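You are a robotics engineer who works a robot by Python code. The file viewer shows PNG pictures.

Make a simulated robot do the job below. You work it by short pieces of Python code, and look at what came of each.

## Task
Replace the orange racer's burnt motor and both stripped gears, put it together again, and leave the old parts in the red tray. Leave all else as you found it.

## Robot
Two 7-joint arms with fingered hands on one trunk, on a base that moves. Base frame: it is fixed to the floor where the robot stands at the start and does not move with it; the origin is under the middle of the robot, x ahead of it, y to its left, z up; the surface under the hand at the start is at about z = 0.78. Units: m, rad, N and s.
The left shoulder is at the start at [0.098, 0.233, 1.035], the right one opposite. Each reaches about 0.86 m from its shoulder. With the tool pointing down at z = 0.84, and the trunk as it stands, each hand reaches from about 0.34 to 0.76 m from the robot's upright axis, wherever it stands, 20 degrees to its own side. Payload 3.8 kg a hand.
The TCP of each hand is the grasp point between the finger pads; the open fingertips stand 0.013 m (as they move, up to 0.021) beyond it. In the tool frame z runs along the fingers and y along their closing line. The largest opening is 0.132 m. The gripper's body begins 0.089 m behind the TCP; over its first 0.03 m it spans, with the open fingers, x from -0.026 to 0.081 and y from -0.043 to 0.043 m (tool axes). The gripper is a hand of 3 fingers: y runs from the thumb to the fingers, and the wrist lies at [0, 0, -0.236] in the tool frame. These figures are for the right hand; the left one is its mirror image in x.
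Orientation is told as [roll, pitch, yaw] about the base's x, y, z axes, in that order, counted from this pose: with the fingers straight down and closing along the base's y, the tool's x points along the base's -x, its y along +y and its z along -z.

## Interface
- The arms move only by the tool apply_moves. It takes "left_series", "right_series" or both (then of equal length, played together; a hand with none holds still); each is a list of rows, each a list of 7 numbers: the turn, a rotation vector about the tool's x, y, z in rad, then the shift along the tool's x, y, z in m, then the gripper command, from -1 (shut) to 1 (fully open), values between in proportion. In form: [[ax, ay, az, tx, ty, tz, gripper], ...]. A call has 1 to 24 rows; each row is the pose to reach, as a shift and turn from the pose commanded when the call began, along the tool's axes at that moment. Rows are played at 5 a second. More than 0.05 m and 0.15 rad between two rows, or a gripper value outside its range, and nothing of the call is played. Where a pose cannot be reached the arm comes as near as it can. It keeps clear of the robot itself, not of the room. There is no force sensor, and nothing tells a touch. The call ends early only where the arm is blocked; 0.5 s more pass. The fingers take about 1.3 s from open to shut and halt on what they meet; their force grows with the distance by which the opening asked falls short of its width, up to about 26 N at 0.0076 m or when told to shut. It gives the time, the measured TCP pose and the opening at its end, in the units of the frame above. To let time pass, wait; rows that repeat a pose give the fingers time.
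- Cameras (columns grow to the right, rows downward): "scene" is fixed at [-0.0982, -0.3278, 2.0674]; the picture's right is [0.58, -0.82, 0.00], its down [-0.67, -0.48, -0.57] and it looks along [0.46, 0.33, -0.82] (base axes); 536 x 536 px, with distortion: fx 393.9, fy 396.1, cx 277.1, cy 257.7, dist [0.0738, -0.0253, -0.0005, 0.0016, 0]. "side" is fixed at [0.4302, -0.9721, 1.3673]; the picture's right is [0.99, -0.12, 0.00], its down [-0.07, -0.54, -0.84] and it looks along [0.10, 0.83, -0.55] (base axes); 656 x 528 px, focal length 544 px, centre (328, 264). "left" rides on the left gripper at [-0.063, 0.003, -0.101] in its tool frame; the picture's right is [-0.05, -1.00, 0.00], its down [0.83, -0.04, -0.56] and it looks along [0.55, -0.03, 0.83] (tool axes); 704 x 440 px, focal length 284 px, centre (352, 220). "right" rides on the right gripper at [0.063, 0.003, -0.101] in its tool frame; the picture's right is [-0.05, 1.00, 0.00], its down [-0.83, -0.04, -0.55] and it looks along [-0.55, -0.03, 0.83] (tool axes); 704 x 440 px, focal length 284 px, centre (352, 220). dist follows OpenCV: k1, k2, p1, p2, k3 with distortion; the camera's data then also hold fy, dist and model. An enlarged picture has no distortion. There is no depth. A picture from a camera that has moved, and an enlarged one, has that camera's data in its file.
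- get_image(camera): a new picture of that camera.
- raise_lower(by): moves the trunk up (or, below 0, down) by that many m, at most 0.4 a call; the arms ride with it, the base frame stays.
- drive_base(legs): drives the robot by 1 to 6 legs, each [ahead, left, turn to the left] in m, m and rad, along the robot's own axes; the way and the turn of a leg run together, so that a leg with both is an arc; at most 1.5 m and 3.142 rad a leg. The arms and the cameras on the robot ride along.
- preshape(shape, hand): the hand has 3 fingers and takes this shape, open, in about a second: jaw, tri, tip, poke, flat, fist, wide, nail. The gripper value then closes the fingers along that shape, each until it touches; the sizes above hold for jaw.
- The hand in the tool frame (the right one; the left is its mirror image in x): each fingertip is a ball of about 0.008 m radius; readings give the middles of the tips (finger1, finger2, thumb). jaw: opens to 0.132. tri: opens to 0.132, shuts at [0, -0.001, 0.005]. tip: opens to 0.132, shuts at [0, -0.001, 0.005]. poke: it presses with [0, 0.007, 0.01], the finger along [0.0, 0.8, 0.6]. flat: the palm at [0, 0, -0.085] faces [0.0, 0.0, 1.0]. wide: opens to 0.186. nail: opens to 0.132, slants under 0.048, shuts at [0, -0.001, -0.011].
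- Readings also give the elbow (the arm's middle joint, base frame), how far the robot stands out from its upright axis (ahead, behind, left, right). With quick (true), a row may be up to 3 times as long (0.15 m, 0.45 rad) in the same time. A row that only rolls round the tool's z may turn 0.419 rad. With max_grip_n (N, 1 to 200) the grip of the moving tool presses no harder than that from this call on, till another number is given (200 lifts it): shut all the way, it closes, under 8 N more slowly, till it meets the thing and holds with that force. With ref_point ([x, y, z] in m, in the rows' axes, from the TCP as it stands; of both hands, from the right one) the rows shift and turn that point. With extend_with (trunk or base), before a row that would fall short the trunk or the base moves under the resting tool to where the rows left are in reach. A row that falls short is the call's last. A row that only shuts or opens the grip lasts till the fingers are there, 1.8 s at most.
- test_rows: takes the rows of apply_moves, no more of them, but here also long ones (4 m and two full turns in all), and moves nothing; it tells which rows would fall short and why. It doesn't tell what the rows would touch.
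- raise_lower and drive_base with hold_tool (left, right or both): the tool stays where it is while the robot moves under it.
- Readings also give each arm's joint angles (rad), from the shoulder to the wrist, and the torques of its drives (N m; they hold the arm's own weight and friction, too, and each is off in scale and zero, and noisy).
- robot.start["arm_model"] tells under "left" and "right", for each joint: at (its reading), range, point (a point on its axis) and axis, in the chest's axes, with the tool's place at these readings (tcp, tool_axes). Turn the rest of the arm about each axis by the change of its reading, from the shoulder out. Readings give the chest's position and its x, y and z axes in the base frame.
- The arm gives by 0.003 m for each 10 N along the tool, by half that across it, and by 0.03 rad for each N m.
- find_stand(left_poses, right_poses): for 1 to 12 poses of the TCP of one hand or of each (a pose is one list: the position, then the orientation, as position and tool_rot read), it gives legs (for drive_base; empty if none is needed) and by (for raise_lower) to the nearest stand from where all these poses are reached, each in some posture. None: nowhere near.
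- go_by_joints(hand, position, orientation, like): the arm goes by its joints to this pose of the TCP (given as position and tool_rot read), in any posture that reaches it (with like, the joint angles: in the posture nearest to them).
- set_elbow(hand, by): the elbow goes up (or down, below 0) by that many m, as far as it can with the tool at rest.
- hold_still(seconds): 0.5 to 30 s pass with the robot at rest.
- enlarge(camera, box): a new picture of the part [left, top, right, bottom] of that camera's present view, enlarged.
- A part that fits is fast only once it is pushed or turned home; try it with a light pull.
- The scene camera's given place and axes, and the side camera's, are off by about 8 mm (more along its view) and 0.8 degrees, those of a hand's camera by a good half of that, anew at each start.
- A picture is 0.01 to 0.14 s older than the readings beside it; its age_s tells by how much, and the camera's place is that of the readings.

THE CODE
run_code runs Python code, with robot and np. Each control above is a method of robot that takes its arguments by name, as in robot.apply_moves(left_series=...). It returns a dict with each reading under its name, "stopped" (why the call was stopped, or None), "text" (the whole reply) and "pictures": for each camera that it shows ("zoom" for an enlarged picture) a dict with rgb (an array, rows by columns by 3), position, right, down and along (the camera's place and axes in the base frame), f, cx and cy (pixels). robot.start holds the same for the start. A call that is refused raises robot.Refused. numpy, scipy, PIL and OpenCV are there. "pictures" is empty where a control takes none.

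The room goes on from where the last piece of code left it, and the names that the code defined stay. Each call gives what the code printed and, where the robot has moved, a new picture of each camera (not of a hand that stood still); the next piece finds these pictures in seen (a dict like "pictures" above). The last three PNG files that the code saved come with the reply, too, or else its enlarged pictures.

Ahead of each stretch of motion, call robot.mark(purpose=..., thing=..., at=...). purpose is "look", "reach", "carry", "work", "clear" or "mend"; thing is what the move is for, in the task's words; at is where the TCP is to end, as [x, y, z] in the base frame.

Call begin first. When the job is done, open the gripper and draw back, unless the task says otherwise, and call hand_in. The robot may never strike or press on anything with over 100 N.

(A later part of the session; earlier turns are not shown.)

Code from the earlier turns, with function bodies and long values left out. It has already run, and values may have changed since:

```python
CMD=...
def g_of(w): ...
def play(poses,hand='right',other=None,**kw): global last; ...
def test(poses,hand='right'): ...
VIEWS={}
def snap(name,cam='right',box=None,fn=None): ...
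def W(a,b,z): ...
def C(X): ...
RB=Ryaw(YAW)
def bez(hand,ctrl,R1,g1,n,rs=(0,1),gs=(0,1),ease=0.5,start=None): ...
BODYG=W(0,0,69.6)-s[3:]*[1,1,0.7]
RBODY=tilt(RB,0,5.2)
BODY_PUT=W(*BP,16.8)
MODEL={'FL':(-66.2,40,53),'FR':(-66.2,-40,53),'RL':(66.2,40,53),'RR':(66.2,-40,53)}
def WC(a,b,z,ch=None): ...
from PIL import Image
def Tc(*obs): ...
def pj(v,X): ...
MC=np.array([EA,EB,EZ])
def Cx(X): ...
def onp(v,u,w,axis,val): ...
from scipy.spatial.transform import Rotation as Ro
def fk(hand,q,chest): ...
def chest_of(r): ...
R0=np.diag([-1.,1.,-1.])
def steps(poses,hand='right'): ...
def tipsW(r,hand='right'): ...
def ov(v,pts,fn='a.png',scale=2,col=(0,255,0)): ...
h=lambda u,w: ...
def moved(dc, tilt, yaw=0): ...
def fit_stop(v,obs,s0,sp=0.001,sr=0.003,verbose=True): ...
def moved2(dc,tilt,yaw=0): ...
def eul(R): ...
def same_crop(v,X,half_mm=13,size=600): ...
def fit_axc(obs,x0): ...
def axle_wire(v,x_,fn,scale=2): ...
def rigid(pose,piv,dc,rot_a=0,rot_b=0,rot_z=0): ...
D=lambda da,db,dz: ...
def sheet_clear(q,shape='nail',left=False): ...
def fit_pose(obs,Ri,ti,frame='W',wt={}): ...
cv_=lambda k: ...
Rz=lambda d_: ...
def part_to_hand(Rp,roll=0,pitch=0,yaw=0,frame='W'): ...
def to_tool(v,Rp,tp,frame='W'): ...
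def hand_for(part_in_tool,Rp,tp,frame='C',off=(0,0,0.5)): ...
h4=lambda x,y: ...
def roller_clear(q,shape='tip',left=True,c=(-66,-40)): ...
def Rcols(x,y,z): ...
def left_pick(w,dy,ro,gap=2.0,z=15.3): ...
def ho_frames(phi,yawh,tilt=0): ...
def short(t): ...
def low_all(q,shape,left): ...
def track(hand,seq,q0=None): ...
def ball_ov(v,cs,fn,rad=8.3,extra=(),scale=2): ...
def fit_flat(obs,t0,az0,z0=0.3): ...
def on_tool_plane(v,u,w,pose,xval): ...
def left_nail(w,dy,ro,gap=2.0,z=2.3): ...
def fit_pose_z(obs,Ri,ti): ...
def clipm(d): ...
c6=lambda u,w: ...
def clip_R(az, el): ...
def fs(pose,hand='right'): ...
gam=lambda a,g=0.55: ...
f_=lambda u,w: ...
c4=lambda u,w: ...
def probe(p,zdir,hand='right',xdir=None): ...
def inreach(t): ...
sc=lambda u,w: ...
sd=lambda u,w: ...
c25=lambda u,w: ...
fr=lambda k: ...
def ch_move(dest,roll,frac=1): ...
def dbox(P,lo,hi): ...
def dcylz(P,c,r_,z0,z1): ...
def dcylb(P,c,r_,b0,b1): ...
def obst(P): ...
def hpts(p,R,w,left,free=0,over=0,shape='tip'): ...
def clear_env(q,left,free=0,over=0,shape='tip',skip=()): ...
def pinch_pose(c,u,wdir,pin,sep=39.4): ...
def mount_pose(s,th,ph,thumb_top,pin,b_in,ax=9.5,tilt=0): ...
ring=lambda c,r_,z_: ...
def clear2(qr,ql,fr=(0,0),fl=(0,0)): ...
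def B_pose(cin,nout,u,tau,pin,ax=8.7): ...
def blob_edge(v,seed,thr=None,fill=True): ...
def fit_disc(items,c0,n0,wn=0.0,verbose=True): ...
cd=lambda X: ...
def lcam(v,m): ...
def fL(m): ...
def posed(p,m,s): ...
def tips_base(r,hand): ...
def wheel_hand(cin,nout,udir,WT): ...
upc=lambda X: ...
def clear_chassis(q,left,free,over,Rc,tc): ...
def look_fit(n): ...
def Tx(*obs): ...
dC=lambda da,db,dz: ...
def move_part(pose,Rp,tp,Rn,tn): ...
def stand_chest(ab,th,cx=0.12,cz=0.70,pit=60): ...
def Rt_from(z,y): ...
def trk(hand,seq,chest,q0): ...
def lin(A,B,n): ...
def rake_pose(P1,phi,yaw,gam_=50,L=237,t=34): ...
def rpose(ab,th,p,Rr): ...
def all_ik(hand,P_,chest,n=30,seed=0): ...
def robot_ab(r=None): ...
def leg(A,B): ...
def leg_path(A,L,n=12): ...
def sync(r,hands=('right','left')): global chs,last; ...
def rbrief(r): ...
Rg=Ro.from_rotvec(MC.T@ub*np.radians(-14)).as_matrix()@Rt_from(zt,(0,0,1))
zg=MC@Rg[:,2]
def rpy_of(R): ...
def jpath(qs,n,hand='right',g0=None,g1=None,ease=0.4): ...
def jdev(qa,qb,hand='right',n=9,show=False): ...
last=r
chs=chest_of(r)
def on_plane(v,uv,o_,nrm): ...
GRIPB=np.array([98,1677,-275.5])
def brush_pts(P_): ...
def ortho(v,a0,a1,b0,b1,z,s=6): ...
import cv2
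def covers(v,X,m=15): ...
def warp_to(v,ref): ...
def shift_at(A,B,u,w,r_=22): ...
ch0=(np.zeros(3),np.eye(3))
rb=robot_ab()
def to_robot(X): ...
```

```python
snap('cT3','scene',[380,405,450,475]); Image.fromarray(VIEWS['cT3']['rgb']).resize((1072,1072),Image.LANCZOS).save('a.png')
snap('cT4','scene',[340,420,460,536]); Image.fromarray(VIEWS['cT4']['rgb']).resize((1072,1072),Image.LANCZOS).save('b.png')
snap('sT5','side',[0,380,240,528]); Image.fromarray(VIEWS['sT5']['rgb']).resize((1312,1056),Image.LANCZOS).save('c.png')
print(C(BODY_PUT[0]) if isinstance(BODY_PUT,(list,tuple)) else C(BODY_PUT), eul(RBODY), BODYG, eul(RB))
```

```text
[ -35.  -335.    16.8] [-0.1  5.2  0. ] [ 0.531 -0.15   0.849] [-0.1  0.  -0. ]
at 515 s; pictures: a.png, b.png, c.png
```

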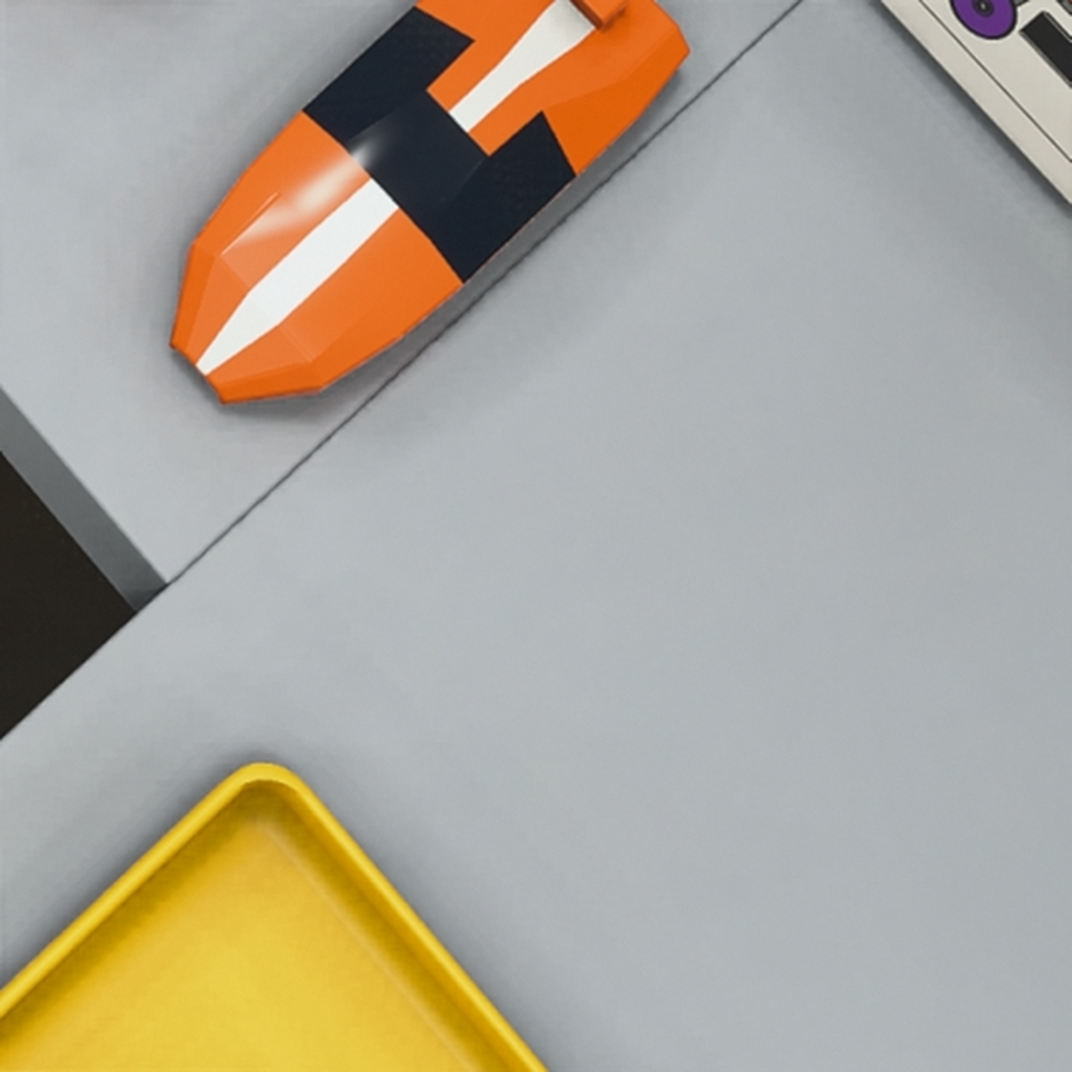

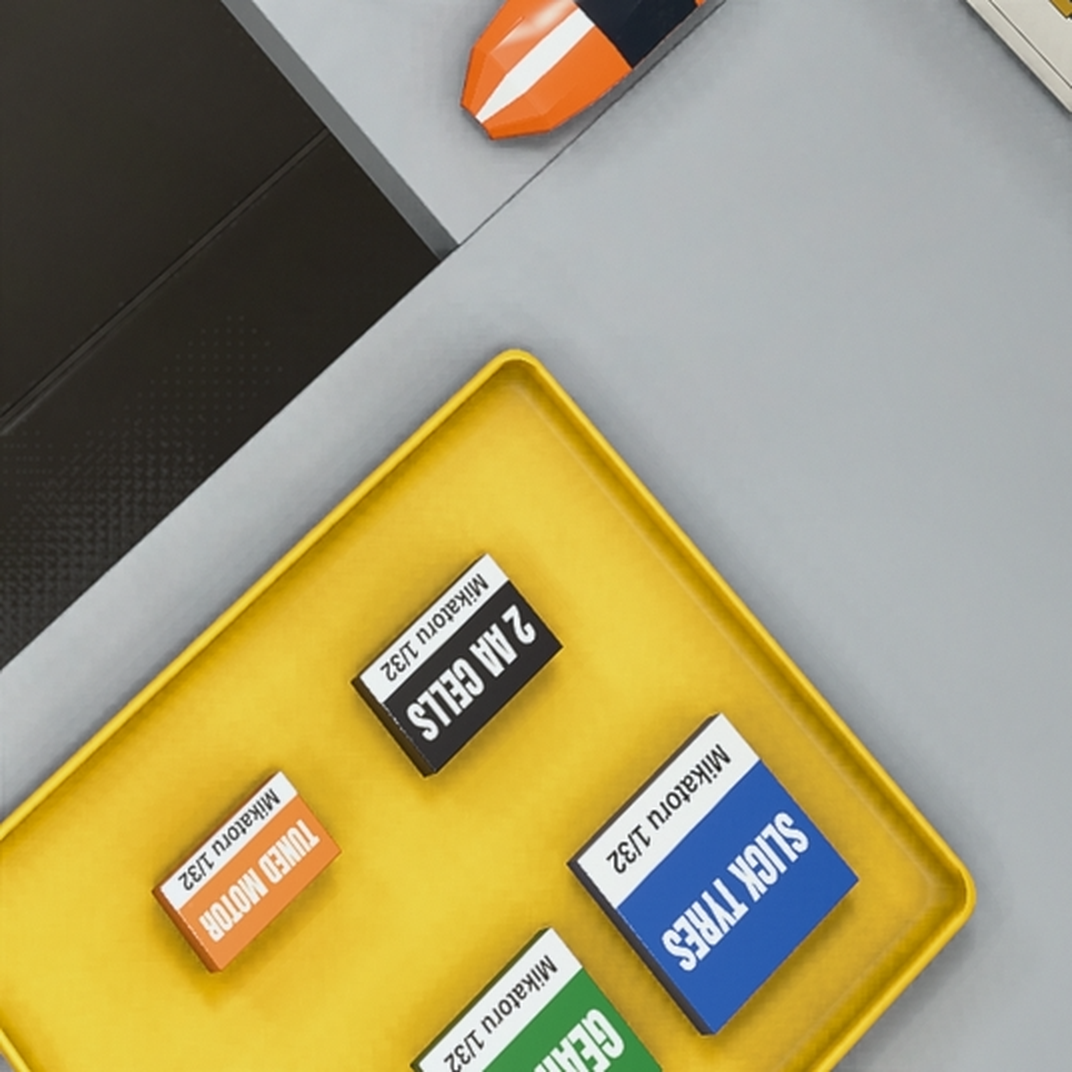

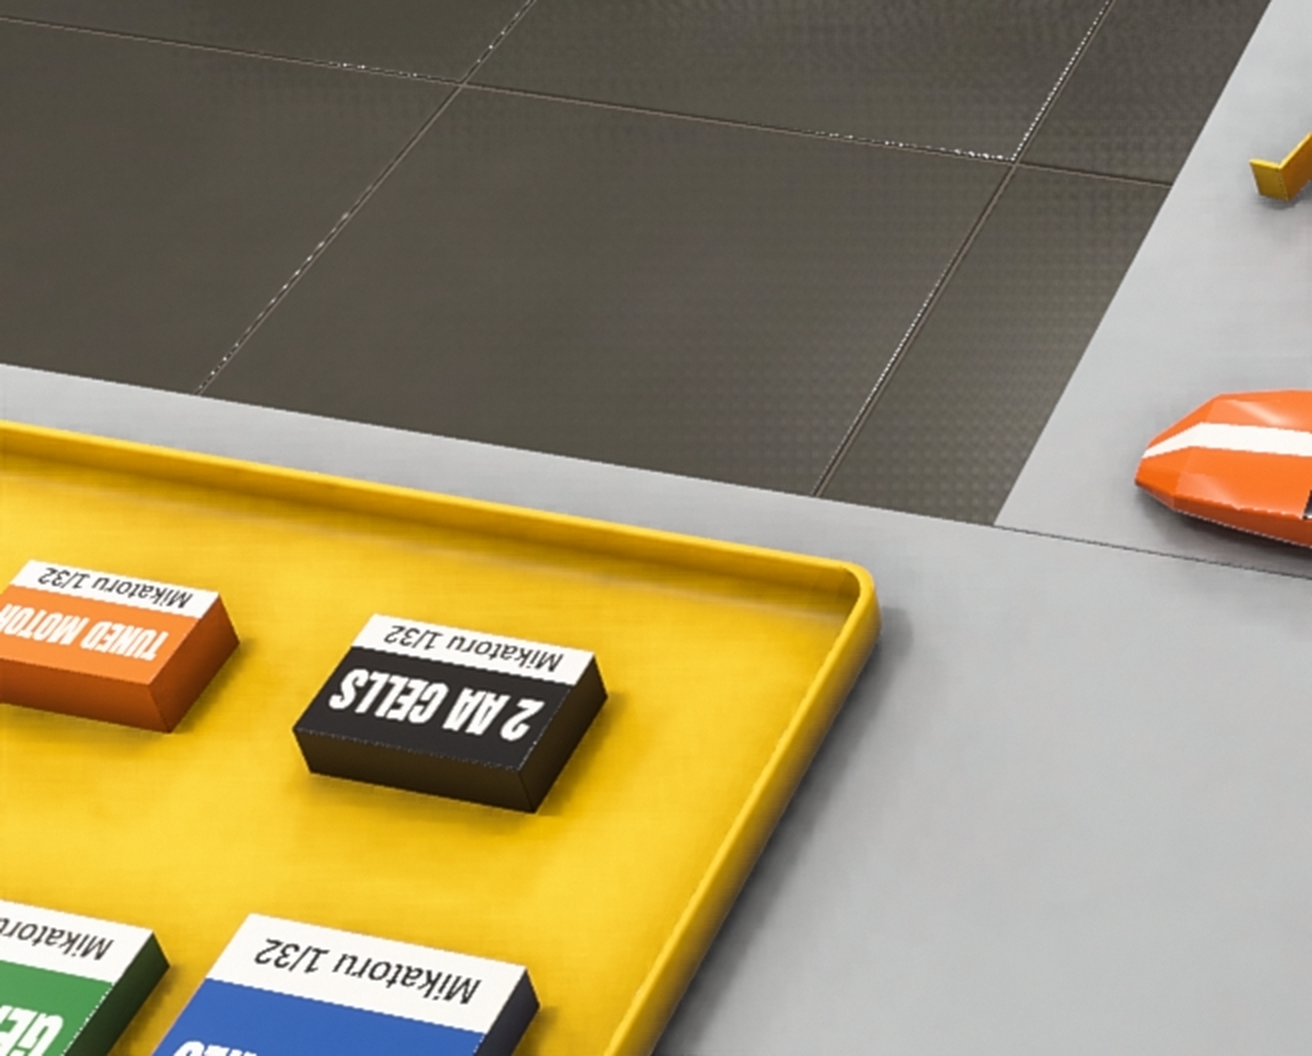

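```python
BD={}
for nm,s_,c_ in [('noseR top',(183,490),(224,400)),('nose stripe',(195,456),(202,368)),('j1 R top',(250,532),(322,387)),('j1 hood',(290,420),(262,308)),('j2 R top',(372,557),(392,343)),('winFR',(488,573),(465,284)),('winFL',(583,342),(303,111)),('winRR',(739,617),(578,173)),('roofFR',(648,471),(489,154)),('roofFL',(681,380),(427,91)),('rearR top',(1033,676),(689,51)),('j1 L top',(328,350),(193,243)),('stripe win R',(529,461),(399,208))]:
    BD[nm]=Tx(('sT1',*h(*s_)),('cT3',*h(*c_))); print(nm,Tc(('sT1',*h(*s_)),('cT3',*h(*c_))))
for nm,uv,ref in [('nose R bot',(180,510),'noseR top'),('j1 R bot',(248,556),'j1 R top'),('j2 R bot',(372,594),'j2 R top'),('win bot',(490,624),'winFR'),('rear bot',(1030,720),'rearR top')]:
    print(nm,onp('sT1',*h(*uv),1,BD[ref][1]))
print('ring',onp('sT1',*h(1121,611),1,-335),onp('sT1',*h(1160,615),1,-335),'stub',onp('sT1',*h(995,500),1,-335))
print('corner',Tc(('sT5',*h(996,525)),('cT3',*h(168,584))),'tray',Tc(('sT5',*h(866,572)),('cT3',*h(265,766))))
print('slab lower edge',onp('cT3',*h(0,452),0,-136),onp('cT3',*h(0,388),2,0),onp('cT3',*h(0,740),2,0),onp('sT5',*h(0,364),2,0))
```

```text
noseR top (array([-104.8, -343.4,    7. ]), [0.88, 0.88])
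nose stripe (array([-104.7, -337.3,    7.6]), [0.09, 0.09])
j1 R top (array([ -90.3, -353.5,   13.6]), [0.57, 0.57])
j1 hood (array([ -90.3, -336.7,   17. ]), [0.2, 0.2])
j2 R top (array([ -73.1, -355.7,   14.4]), [1.29, 1.29])
winFR (array([ -55.5, -357.4,   17.9]), [0.45, 0.45])
winFL (array([ -56. , -315.6,   16.6]), [0.33, 0.33])
winRR (array([ -21.5, -356.7,   16.4]), [0.23, 0.23])
roofFR (array([ -37. , -343.8,   26.5]), [0.09, 0.09])
roofFL (array([ -37.5, -328.1,   26.4]), [0.3, 0.3])
rearR top (array([  16.9, -354. ,   10.5]), [0.39, 0.39])
j1 L top (array([ -91.1, -320.2,   13. ]), [0.17, 0.17])
stripe win R (array([ -55.7, -339.8,   19.5]), [0.53, 0.53])
nose R bot [-104.8 -343.4    3.8]
j1 R bot [ -90.6 -353.5    9.4]
j2 R bot [ -72.6 -355.7    8.4]
win bot [ -55.6 -357.4    8.3]
rear bot [  16.5 -354.     2.2]
ring [  24.3 -335.     2.9] [  29.6 -335.     3.3] stub [   7.6 -335.    20.8]
corner (array([-136. , -360.3,    0.5]), [0.66, 0.66]) tray (array([-150.9, -393.6,   19.5]), [0.36, 0.36])
slab lower edge [-136.  -323.4  -29.1] [-136.6 -315.8    0. ] [-182.1 -360.8    0. ] [-415.  -359.3    0. ]
at 515 s; pictures: none, as the robot has not moved
```

```python
np.set_printoptions(precision=2,suppress=True)
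def chest_at(ab,th,low):
    return stand_chest(ab,th,0.135,0.7098,47.6) if low else stand_chest(ab,th,0.0517,1.0247,30.96)
NOSE=np.array([-80,-336.7,11.5]); EL=20
wd=np.array([-np.cos(np.radians(EL)),0,np.sin(np.radians(EL))])
pN,RN,wN=pinch_pose(NOSE,(0,1,0),wd,+1,52.2); print(C(pN),MC@RN,wN)
Pn,rn=hpts(pN,RN,52,False); print('cam',Pn[51],'bracket',Pn[52],'f1',Pn[0],'f2',Pn[15],'thumb',Pn[30],'min z',np.min(Pn[:45,2]-rn[:45]),'thumb knuckle',Pn[39],Pn[44])
BODY_LOC={'tip':(29.3,-336.5,3),'edgeR':(17,-354,2.2),'edgeL':(17,-319.4,2.2),'edge':(17,-336.7,2.2),'nose':(-104.8,-336.7,4),'stub':(7.6,-336.7,21),'pinch':tuple(NOSE)}
BODY_T={k:RN.T@(W(*v)-pN) for k,v in BODY_LOC.items()}; RBN=RN.T@MC.T   # table axes of the lying shell, in the tool frame
def hoe_pose(tip,az,inc,roll=0,BT=None,RB_=None):
    """shell's ring end at tip (table mm), pointing to azimuth az, its lying pose pitched down by inc"""
    BT=BODY_T if BT is None else BT; RB_=RBN if RB_ is None else RB_
    Rb=MC.T@Rz(az)@Ro.from_euler('y',inc,degrees=True).as_matrix()@Ro.from_euler('x',roll,degrees=True).as_matrix(); R=Rb@RB_.T
    return (W(*tip)-R@BT['tip'],R,CMD['right'][2])
for ab,th in [((-760,-20),17.5),((-800,0),10),((-760,40),10)]:
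    ch_=chest_at(ab,th,False); print(ab,th)
    for q_ in([2.0,1.2,-1.0,1.9,0.9,-0.7,0.4],[1.3,1.5,-0.3,1.9,1.2,-0.7,0.0]): print('  ',trk('right',[(pN,RN)]*3,ch_,q_))
ch_=chest_at((-479,-131),25,True)
for inc in(30,38,44):
    P_=hoe_pose((-70,-921,-768),-75,inc); print(inc,C(P_[0]))
    for q_ in([0.5,0.6,0.8,0.7,1.8,-0.5,-2.3],[0.2,0.9,0,0.7,2.5,-0.5,-2.2]): print('  ',trk('right',[P_]*3,ch_,q_))
```

```text
[ -82.2 -337.6   18.7] [[-0.33  0.08  0.94]
 [ 0.23  0.97  0.  ]
 [-0.91  0.22 -0.34]] 33.75431016179808
cam [-205.02 -319.53   -3.07] bracket [-209.65 -324.21   19.31] f1 [ -78.8  -301.73   13.33] f2 [ -70.69 -307.43   35.63] thumb [ -80.18 -370.7     9.55] min z 1.5450373488492612 thumb knuckle [-133.41 -389.48   24.11] [-171.25 -369.73   42.94]
(-760, -20) 17.5
   (array([ 1.35,  1.91, -1.53,  2.16, -0.32, -0.9 ,  0.94]), 0.36, 0.0, array([-599., -219.,  237.]), array([-447., -496.,  309.]), array([-304., -338.,  100.]))
   (array([ 0.64,  1.91, -0.8 ,  2.14, -0.28, -0.9 ,  0.93]), 0.38, 0.1, array([-610., -226.,  231.]), array([-450., -498.,  306.]), array([-304., -338.,  100.]))
(-800, 0) 10
   (array([ 1.32,  1.68, -1.28,  1.92, -0.17, -0.74,  0.69]), 0.6, 0.0, array([-667., -219.,  237.]), array([-501., -496.,  260.]), array([-304., -338.,  100.]))
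   (array([ 0.58,  1.34, -0.21,  1.88,  0.1 , -0.72, -0.02]), 0.63, 0.0, array([-679., -224.,  231.]), array([-549., -506.,  138.]), array([-304., -338.,  100.]))
(-760, 40) 10
   (array([ 1.32,  1.83, -1.42,  2.  , -0.34, -0.72,  0.9 ]), 0.51, 0.0, array([-627., -178.,  237.]), array([-493., -468.,  292.]), array([-304., -338.,  100.]))
   (array([ 0.29,  1.23,  0.12,  1.96,  0.18, -0.66, -0.23]), 0.56, 0.0, array([-645., -186.,  232.]), array([-568., -478.,  114.]), array([-304., -338.,  100.]))
30 [ -94.  -835.7 -698.7]
   (array([ 0.58,  0.44,  1.71,  0.77,  0.08, -0.47, -1.11]), 0.73, 0.0, array([-233., -283.,  -91.]), array([-222., -443., -373.]), array([-133., -689., -518.]))
   (array([ 0.79,  1.09, -2.34,  0.75,  2.86,  0.38, -0.01]), 0.0, 1.2, array([-230., -281.,  -92.]), array([ -99., -506., -284.]), array([-133., -693., -515.]))
38 [ -91.3 -845.8 -687. ]
   (array([ 0.34,  0.57,  1.19,  0.7 ,  0.44, -0.58, -0.81]), 0.66, 0.1, array([-237., -286.,  -89.]), array([-246., -500., -332.]), array([-124., -725., -486.]))
   (array([ 0.31,  1.19, -1.11,  0.7 ,  2.61,  0.09, -0.69]), 0.17, 0.2, array([-238., -286.,  -89.]), array([-155., -561., -238.]), array([-124., -725., -486.]))
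44 [ -89.  -854.4 -679.3]
   (array([ 0.22,  0.77,  0.7 ,  0.53,  1.01, -0.54, -0.79]), 0.49, 0.1, array([-239., -287.,  -88.]), array([-225., -541., -288.]), array([-116., -754., -467.]))
   (array([ 0.22,  1.1 , -0.69,  0.53,  2.61, -0.2 , -1.03]), 0.24, 0.1, array([-239., -287.,  -88.]), array([-178., -563., -245.]), array([-116., -754., -467.]))
at 515 s; pictures: none, as the robot has not moved
```

```python
EL=27; NOSE=np.array([-80,-336.7,12.3]); wd=np.array([-np.cos(np.radians(EL)),0,np.sin(np.radians(EL))])
pN,RN,wN=pinch_pose(NOSE,(0,1,0),wd,+1,52.2)
Pn,rn=hpts(pN,RN,47,False); print('cam',Pn[51],'min z',np.min(Pn[:45,2]-rn[:45]),'yellow tray',np.min(dbox(Pn,(-500,-700,0),(-149,-391,21))-rn))
BODY_LOC['pinch']=tuple(NOSE); BODY_T={k:RN.T@(W(*v)-pN) for k,v in BODY_LOC.items()}; RBN=RN.T@MC.T
P1=np.array([-790,10,12.])
PGB=(W(*(GRIPB-170*zg)),Rg,g_of(0.047)); q_b=trk('right',lin(CMD['right'],PGB,6),chs,last['right_joint angles']); print(q_b); q_b=q_b[0]
rb=robot_ab()
for pos,yaw,el in [((0.52,-0.30,0.62),-5,40),((0.50,-0.25,0.60),5,45),((0.55,-0.28,0.60),-5,35),((0.52,-0.20,0.58),10,40),((0.48,-0.30,0.62),-5,55),((0.50,-0.15,0.55),20,40)]:
    Rr=Rz(yaw)@Ro.from_euler('y',-(90-el),degrees=True).as_matrix()@R0; T_=rpose(rb[:2],rb[2],pos,Rr)
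    for q_ in([1.0,1.3,-0.3,2.1,1.0,-0.7,-0.3],[0.8,0.8,-0.1,2.1,1.2,-0.9,-0.8]):
        o=trk('right',[T_]*3,chs,q_); print(pos,yaw,el,o[:3],o[4],jdev(q_b,o[0]))
```

```text
cam [-205.87 -319.53   13.08] min z 2.9020871947566036 yellow tray 7.53693043045725
(array([ 1.26,  0.44, -0.47,  2.07,  2.26,  1.76, -2.36]), 0.25, 0.0, array([  17., 1045.,  -89.]), array([  68., 1213., -362.]), array([-142., 1357., -206.]))
(0.52, -0.3, 0.62) -5 40 (array([-0.41,  1.82,  1.57,  2.51,  1.18, -1.35, -0.26]), 0.0, 15.4) [ 326. 1101.   -8.] (225, array([ 177., 1546.,  -16.]), array([  -2., 1414., -246.]))
(0.52, -0.3, 0.62) -5 40 (array([-0.41,  1.82,  1.57,  2.51,  1.18, -1.35, -0.26]), 0.0, 15.4) [ 326. 1101.   -8.] (225, array([ 177., 1546.,  -16.]), array([  -2., 1414., -246.]))
(0.5, -0.25, 0.6) 5 45 (array([-0.41,  1.91,  1.57,  2.51,  1.31, -1.29, -0.34]), 0.0, 19.1) [ 317. 1125.   -1.] (247, array([ 181., 1547.,   -7.]), array([  -2., 1397., -246.]))
(0.5, -0.25, 0.6) 5 45 (array([-0.41,  1.91,  1.57,  2.51,  1.31, -1.29, -0.34]), 0.0, 19.1) [ 317. 1125.   -1.] (247, array([ 181., 1547.,   -7.]), array([  -2., 1397., -246.]))
(0.55, -0.28, 0.6) -5 35 (array([-0.59,  1.95,  1.57,  2.51,  0.88, -1.32, -0.07]), 0.0, 15.2) [ 312. 1139.   -3.] (228, array([ 182., 1543.,  -38.]), array([  -2., 1444., -246.]))
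(0.55, -0.28, 0.6) -5 35 (array([-0.59,  1.95,  1.57,  2.51,  0.88, -1.32, -0.07]), 0.0, 15.2) [ 312. 1139.   -3.] (228, array([ 182., 1543.,  -38.]), array([  -2., 1444., -246.]))
(0.52, -0.2, 0.58) 10 40 (array([ 1.43,  1.1 , -0.02,  2.51,  1.08, -1.94, -0.62]), 0.0, 33.9) [ 238. 1250. -210.] (342, array([  -2., 1569.,   60.]), array([-249., 1379., -246.]))
(0.52, -0.2, 0.58) 10 40 (array([ 1.43,  1.1 , -0.02,  2.51,  1.08, -1.94, -0.62]), 0.0, 33.9) [ 238. 1250. -210.] (342, array([  -2., 1569.,   60.]), array([-249., 1379., -246.]))
(0.48, -0.3, 0.62) -5 55 (array([-0.26,  1.81,  1.57,  2.51,  1.5 , -1.51, -0.32]), 0.0, 4.6) [ 328. 1098.  -11.] (228, array([ 165., 1555.,   -3.]), array([  -2., 1363., -246.]))
(0.48, -0.3, 0.62) -5 55 (array([-0.26,  1.81,  1.57,  2.51,  1.5 , -1.51, -0.32]), 0.0, 4.5) [ 328. 1098.  -11.] (228, array([ 165., 1555.,   -3.]), array([  -2., 1363., -246.]))
(0.5, -0.15, 0.55) 20 40 (array([ 1.4 ,  0.83, -0.05,  2.51,  0.96, -2.01, -0.82]), 0.0, 42.2) [ 177. 1259. -273.] (348, array([  -2., 1566.,   55.]), array([-272., 1366., -246.]))
(0.5, -0.15, 0.55) 20 40 (array([ 1.4 ,  0.83, -0.05,  2.51,  0.96, -2.01, -0.82]), 0.0, 42.2) [ 177. 1259. -273.] (348, array([  -2., 1566.,   55.]), array([-272., 1366., -246.]))
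at 515 s; pictures: none, as the robot has not moved
```

```python
chs_keep=chs
PGB=(W(*(GRIPB-200*zg+np.array([0,-25,0]))),Rg,g_of(0.047)); o=trk('right',lin(CMD['right'],PGB,8),chs,last['right_joint angles']); print(C(PGB[0]),o); q=o[0]
for s in np.linspace(0,1,7)[1:]:
    ch_=stand_chest(rb[:2],rb[2],0.135+(0.0517-0.135)*s,0.7098+0.315*s,47.6-16.6*s); o=trk('right',[(PGB[0]+[0,0,0.325*s],Rg)]*2,ch_,q); q=o[0]
print('risen',o); chs=ch_
for pos,yaw,el in [((0.58,-0.36,0.95),-10,35),((0.55,-0.40,0.95),-12,40),((0.52,-0.36,0.95),-10,55),((0.58,-0.30,0.93),0,35),((0.60,-0.40,0.95),-12,27)]:
    Rr=Rz(yaw)@Ro.from_euler('y',-(90-el),degrees=True).as_matrix()@R0; T_=rpose(rb[:2],rb[2],pos,Rr)
    for q_ in([1.3,1.7,-1.0,2.0,0.3,-0.7,0.5],[1.0,1.4,-0.3,2.1,1.0,-0.9,-0.3]):
        o=trk('right',[T_]*3,chs,q_); print(pos,yaw,el,o[:3],o[4],jdev(q,o[0]))
chs=chs_keep
```

```text
[ -20.2 1494.4 -241.2] (array([ 1.17,  0.3 , -0.49,  2.19,  2.08,  1.76, -2.48]), 0.24, 0.0, array([  18., 1044.,  -90.]), array([  35., 1176., -385.]), array([-160., 1308., -201.]))
risen (array([ 1.05,  0.28, -0.45,  1.95,  2.23,  1.69, -2.38]), 0.32, 0.0, array([ 15., 968., 234.]), array([  36., 1148.,  -35.]), array([-160., 1308.,  124.]))
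(0.58, -0.36, 0.95) -10 35 (array([ 1.52,  1.85, -0.84,  2.28,  0.9 , -1.12, -0.24]), 0.23, 0.0) [ 315. 1060.  320.] (335, array([ 135., 1516.,  355.]), array([-209., 1416.,   84.]))
(0.58, -0.36, 0.95) -10 35 (array([ 1.03,  1.73, -0.27,  2.25,  0.91, -1.22, -0.34]), 0.26, 0.0) [ 320. 1066.  282.] (266, array([ 135., 1517.,  335.]), array([-140., 1445.,   84.]))
(0.55, -0.4, 0.95) -12 40 (array([ 1.43,  2.03, -0.79,  2.27,  1.1 , -1.  , -0.33]), 0.24, 0.0) [ 313. 1012.  354.] (311, array([ 175., 1518.,  345.]), array([-167., 1430.,   84.]))
(0.55, -0.4, 0.95) -12 40 (array([ 0.61,  1.57,  0.3 ,  2.22,  1.01, -1.4 , -0.57]), 0.29, 0.0) [ 330. 1044.  228.] (212, array([ 175., 1518.,  312.]), array([ -48., 1430.,   84.]))
(0.52, -0.36, 0.95) -10 55 (array([ 1.61,  1.89, -0.76,  2.22,  1.43, -1.32, -0.5 ]), 0.29, 0.0) [ 314. 1048.  334.] (333, array([ 135., 1526.,  358.]), array([-204., 1400.,   84.]))
(0.52, -0.36, 0.95) -10 55 (array([ 0.63,  2.1 ,  0.11,  2.16,  1.54, -1.1 , -0.5 ]), 0.36, 0.1) [ 293. 1029.  387.] (190, array([ 135., 1526.,  300.]), array([ -22., 1400.,   84.]))
(0.58, -0.3, 0.93) 0 35 (array([ 1.5 ,  1.75, -0.84,  2.33,  0.85, -1.08, -0.28]), 0.18, 0.0) [ 312. 1083.  301.] (332, array([  75., 1513.,  358.]), array([-229., 1393.,   84.]))
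(0.58, -0.3, 0.93) 0 35 (array([ 1.07,  1.57, -0.29,  2.3 ,  0.85, -1.24, -0.45]), 0.21, 0.0) [ 314. 1093.  237.] (280, array([  75., 1515.,  343.]), array([-174., 1423.,   84.]))
(0.6, -0.4, 0.95) -12 27 (array([ 1.43,  1.91, -0.9 ,  2.24,  0.65, -0.97, -0.1 ]), 0.27, 0.0) [ 317. 1044.  327.] (327, array([ 175., 1512.,  340.]), array([-193., 1424.,   84.]))
(0.6, -0.4, 0.95) -12 27 (array([ 0.87,  1.87, -0.3 ,  2.21,  0.68, -0.99, -0.14]), 0.3, 0.0) [ 320. 1044.  314.] (238, array([ 175., 1512.,  314.]), array([-100., 1459.,   84.]))
at 515 s; pictures: none, as the robot has not moved
```

```python
np.set_printoptions(precision=3,suppress=True)
PGB=(W(*(GRIPB-160*zg)),Rg,g_of(0.047)); seq=bez('right',[PGB[0]],Rg,PGB[2],8,gs=(0.5,1),ease=0.6)
qw=np.array([0.88,0.9,-0.22,2.2,1.8,-0.63,-0.85]); pw,Rw_,_=fk('right',qw,chs)
robot.mark(purpose='clear',thing='hand brush',at=[float(x) for x in pw])
r=play(seq,'right'); chs=chest_of(r); dv=jdev(np.array(r['right_joint angles']),qw); print(dv,C(pw))
if dv[0]<165:
    r=robot.go_by_joints(hand='right',position=[float(x) for x in pw],orientation=rpy_of(Rw_),like=[float(x) for x in qw]); sync(r,('right',)); rbrief(r)
```

```text
t 516.7 right pos [0.999 1.327 0.532] err mm [-0.9 -0.1  0.2] rot err mrad [ 1. -0.  0.] w 0.0463 stopped None
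(159, array([   4., 1582., -123.]), array([-197., 1387., -266.])) [-197.6 1386.5 -265.2]
t 520.2 stopped None robot [-224.4  879.5   90. ] out [0.533, 0.294, 0.606, 0.562] trunk [0.0, 0.482] chest [0.6231, 0.8785, 0.7097] [ 0.204  0.643 -0.738]
  right [-196.8 1386.5 -264.8] elbow [ 265.2 1145.7 -275.9] q [0.949, 1.091, -0.38, 2.203, 2.019, -0.435, -0.995] w 0.0463
  left [-502.1 1208.7 -124. ] elbow [-756.7 1163.5  -30.3] q [1.492, 1.737, 0.314, 2.477, -0.705, 2.009, -0.108] w 0.0291
at 520 s; pictures: scene, right, side
```

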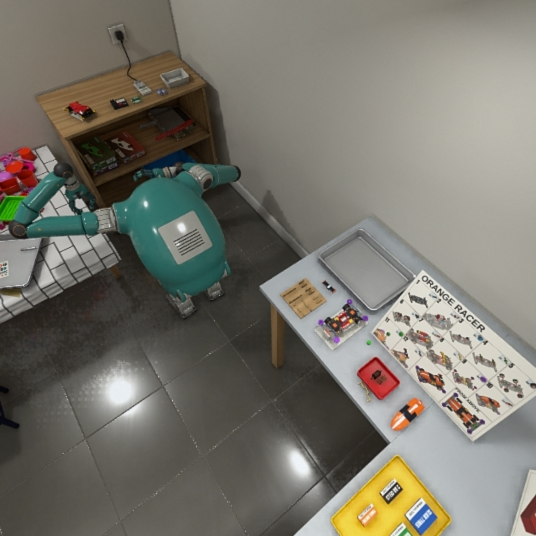

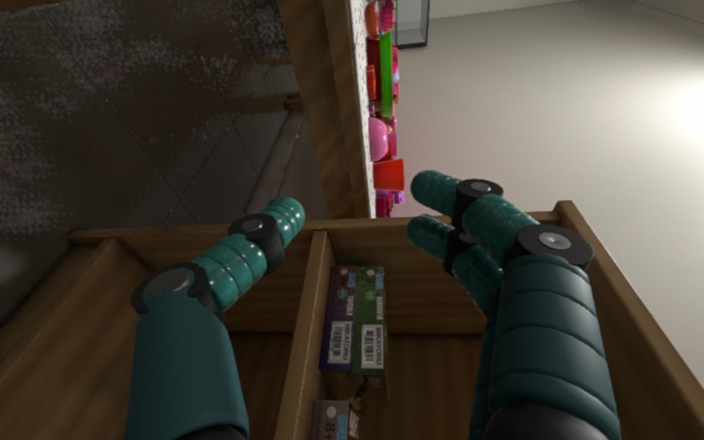

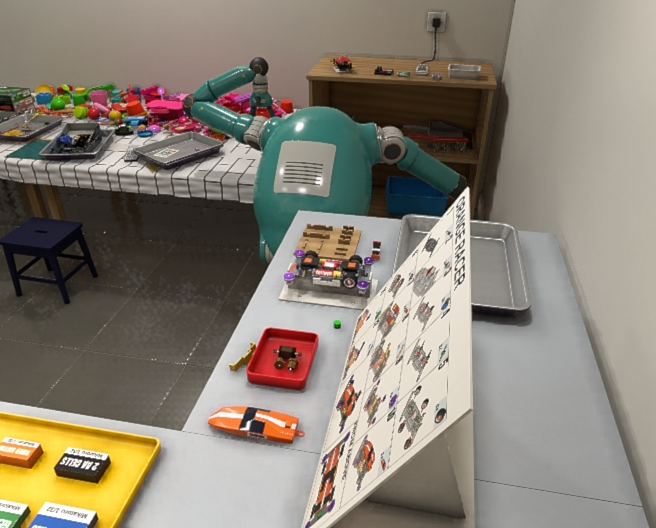

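```python
robot.mark(purpose='mend',thing='racer body, to rake the fallen wheel',at=[float(x) for x in pN])
r=robot.raise_lower(by=0.325); sync(r); rbrief(r); rb=robot_ab()
Rr=Rz(-8)@Ro.from_euler('y',-(90-48),degrees=True).as_matrix()@R0; T_=rpose(rb[:2],rb[2],(0.53,-0.35,0.96),Rr)
p0=CMD['right'][0]
seq=bez('right',[(p0+T_[0])/2+[0,0,0.02],T_[0]],T_[1],None,18,ease=0.4); print(steps(seq))
q=r['right_joint angles']
for i,P_ in enumerate(seq):
    o=trk('right',[P_],chs,q); q=o[0]
    if i%3==2: print(i,C(P_[0]),np.round(q,2),o[2],o[4],o[5])
test(seq)
```

```text
t 524.7 stopped None robot [-224.4  879.5   90. ] out [0.533, 0.283, 0.58, 0.474] trunk [-0.325, 0.157] chest [0.5982, 0.8033, 1.0238] [ 0.259  0.818 -0.514]
  right [-198.2 1386.8   58.7] elbow [ 170.6 1089.8  -18.6] q [0.806, 0.651, -0.19, 1.922, 1.796, -0.867, -0.909] w 0.0463
  left [-501.5 1209.7  199.4] elbow [-727.1 1009.9  419.9] q [0.773, 2.185, 0.281, 2.246, -0.82, 1.562, -0.663] w 0.0291
(np.float64(0.023087496918899657), np.float64(0.09054209553391937))
2 [-157.8 1389.6   78.2] [ 0.85  0.87 -0.16  2.08  1.6  -0.9  -0.63] 0.0 [ 228. 1105.   28.] [  56. 1318.  148.]
5 [-102.7 1393.5  102.8] [ 0.9   1.08 -0.09  2.17  1.52 -1.03 -0.48] 0.0 [ 269. 1110.   87.] [  82. 1302.  219.]
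8 [ -39.6 1397.9  128.1] [ 0.93  1.28 -0.01  2.2   1.51 -1.17 -0.44] 0.0 [ 299. 1103.  148.] [ 103. 1286.  280.]
11 [  24.5 1402.5  150.7] [ 0.94  1.45  0.05  2.2   1.49 -1.29 -0.47] 0.0 [ 316. 1088.  201.] [ 116. 1272.  326.]
14 [  82.1 1406.5  168.4] [ 0.94  1.59  0.06  2.2   1.41 -1.37 -0.51] 0.0 [ 323. 1073.  244.] [ 117. 1261.  351.]
17 [ 125.4 1409.6  180. ] [ 1.01  1.69 -0.03  2.24  1.25 -1.47 -0.51] 0.0 [ 323. 1068.  273.] [ 104. 1253.  356.]
every row is in reach
right fingertips at the last pose, as now bent (base frame): [[1.043, 1.164, 0.95], [1.05, 1.18, 0.966], [1.104, 1.144, 0.959]]
at 525 s; pictures: scene, right, left, side
```

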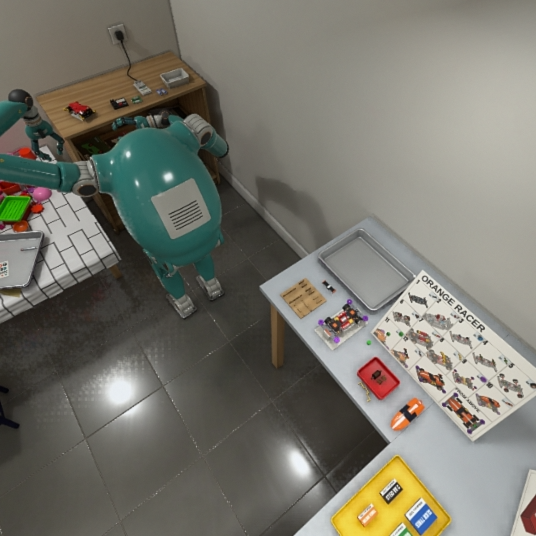

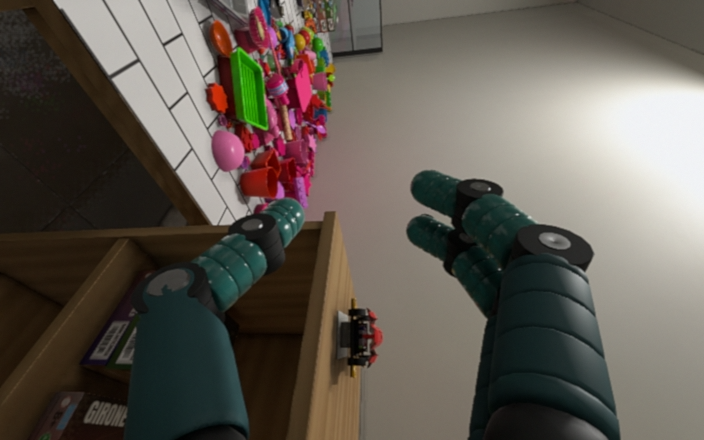

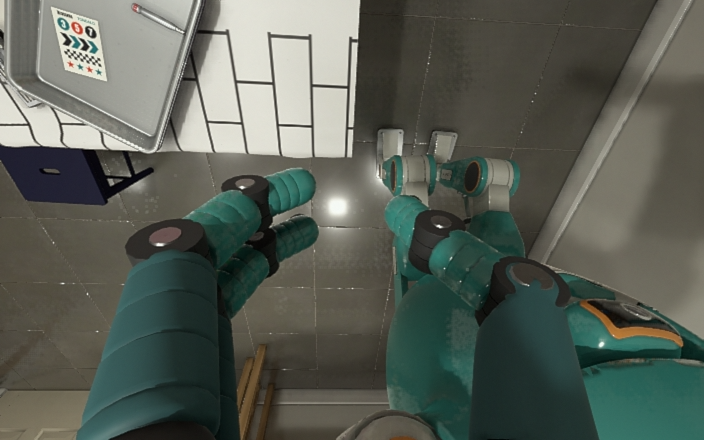

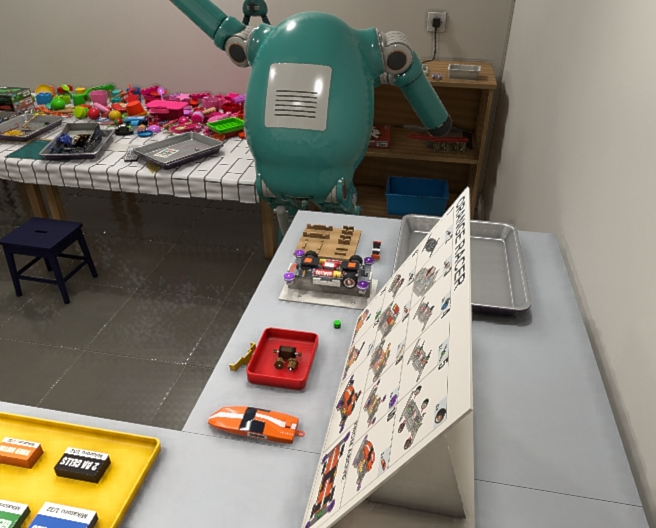

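```python
r=play(seq,'right'); rbrief(r)
A_=robot_ab(); M_=np.array([-580,500,52.]); L1=leg(A_,M_); L2=leg(M_,P1)
for q in leg_path(A_,L1,4)+leg_path(M_,L2,4): print(np.round(q), round(float(np.hypot(min(0,q[0]+136),max(0,q[1]-315)))),'hand',np.round(q[:2]+Rz(q[2])[:2,:2]@[530,-350]),'elbow',np.round(q[:2]+Rz(q[2])[:2,:2]@[190,-550]))
assert r['stopped'] is None and r['right_elbow'][2]>0.98
r=robot.drive_base(legs=[L1,L2]); sync(r); rbrief(r)
```

```text
t 528.6 right pos [1.074 1.155 0.962] err mm [ 0.7 -1.1  2.4] rot err mrad [-3.  4.  1.] w 0.0463 stopped None
t 528.6 stopped None robot [-224.4  879.5   90. ] out [0.561, 0.283, 0.578, 0.612] trunk [-0.325, 0.157] chest [0.5982, 0.8032, 1.0238] [ 0.259  0.818 -0.514]
  right [ 126.4 1408.7  182.4] elbow [ 324.5 1062.1  285.1] q [1.014, 1.714, -0.056, 2.238, 1.267, -1.436, -0.508] w 0.0463
  left [-502.1 1209.7  200.9] elbow [-724.8 1008.8  420.1] q [0.763, 2.199, 0.286, 2.239, -0.812, 1.562, -0.67] w 0.0291
[-224.  879.   90.] 571 hand [ 125. 1410.] elbow [ 326. 1070.]
[-288.  764.   81.] 474 hand [ 144. 1229.] elbow [285. 860.]
[-370.  660.   71.] 417 hand [ 133. 1047.] elbow [211. 661.]
[-469.  571.   62.] 420 hand [ 92. 870.] elbow [105. 476.]
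[-580.  500.   52.] 481 hand [ 22. 702.] elbow [-30. 311.]
[-580.  500.   52.] 481 hand [ 22. 702.] elbow [-30. 311.]
[-599.  366.   42.] 466 hand [ 29. 460.] elbow [-90.  84.]
[-642.  236.   32.] 506 hand [ -7. 221.] elbow [-189. -129.]
[-706.  117.   22.] 570 hand [-83.  -9.] elbow [-324. -322.]
[-790.   10.   12.] 654 hand [-199. -222.] elbow [-490. -488.]
t 534.9 stopped None robot [-790.4   11.9   11.5] out [0.561, 0.284, 0.577, 0.612] trunk [-0.325, 0.156] chest [-0.1671, 0.091, 1.0256] [ 0.854 -0.087 -0.514]
  right [-197.1 -223.   181.1] elbow [-497.2 -485.4  283.2] q [1.007, 1.716, -0.051, 2.238, 1.269, -1.435, -0.508] w 0.0463
  left [-520.2  351.   200.5] elbow [-759.9  527.9  417.7] q [0.759, 2.201, 0.288, 2.239, -0.812, 1.559, -0.67] w 0.0291
at 535 s; pictures: scene, right, left, side
```

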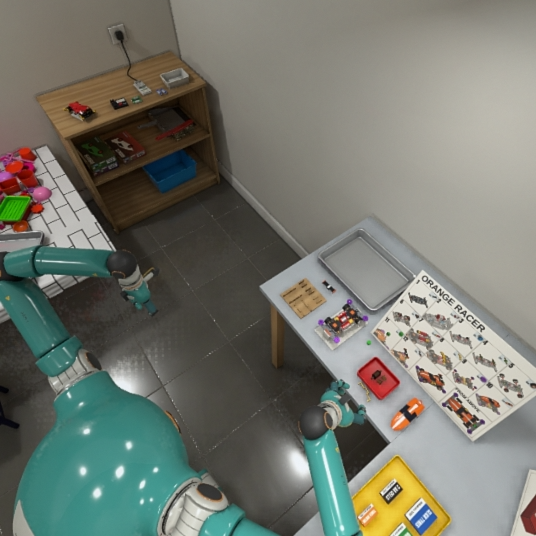

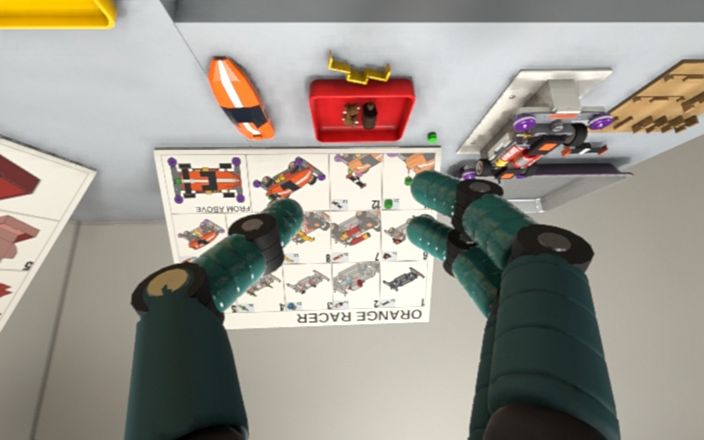

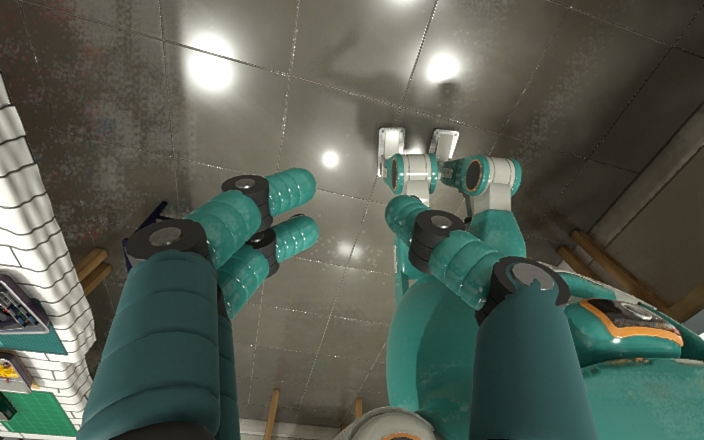

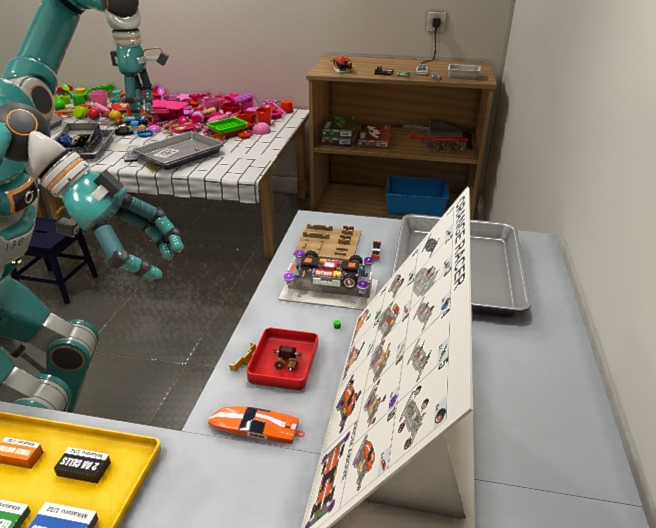

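```python
snap('r194'); ov('r194',[W(*v) for v in BD.values()]+[WC(*MODEL[k]) for k in('FL','FR','RL','RR')]+[W(32.1,-102,11),W(-136,-360,0)],'a.png')
snap('s194','side',[60,160,220,300]); ov('s194',[W(*x) for x in tipsW(last)],'b.png')
snap('l194z','left',[530,60,704,330]); gam(VIEWS['l194z']['rgb']).resize((1408,880),Image.LANCZOS).save('c.png')
```

```text
at 535 s; pictures: a.png, b.png, c.png
```

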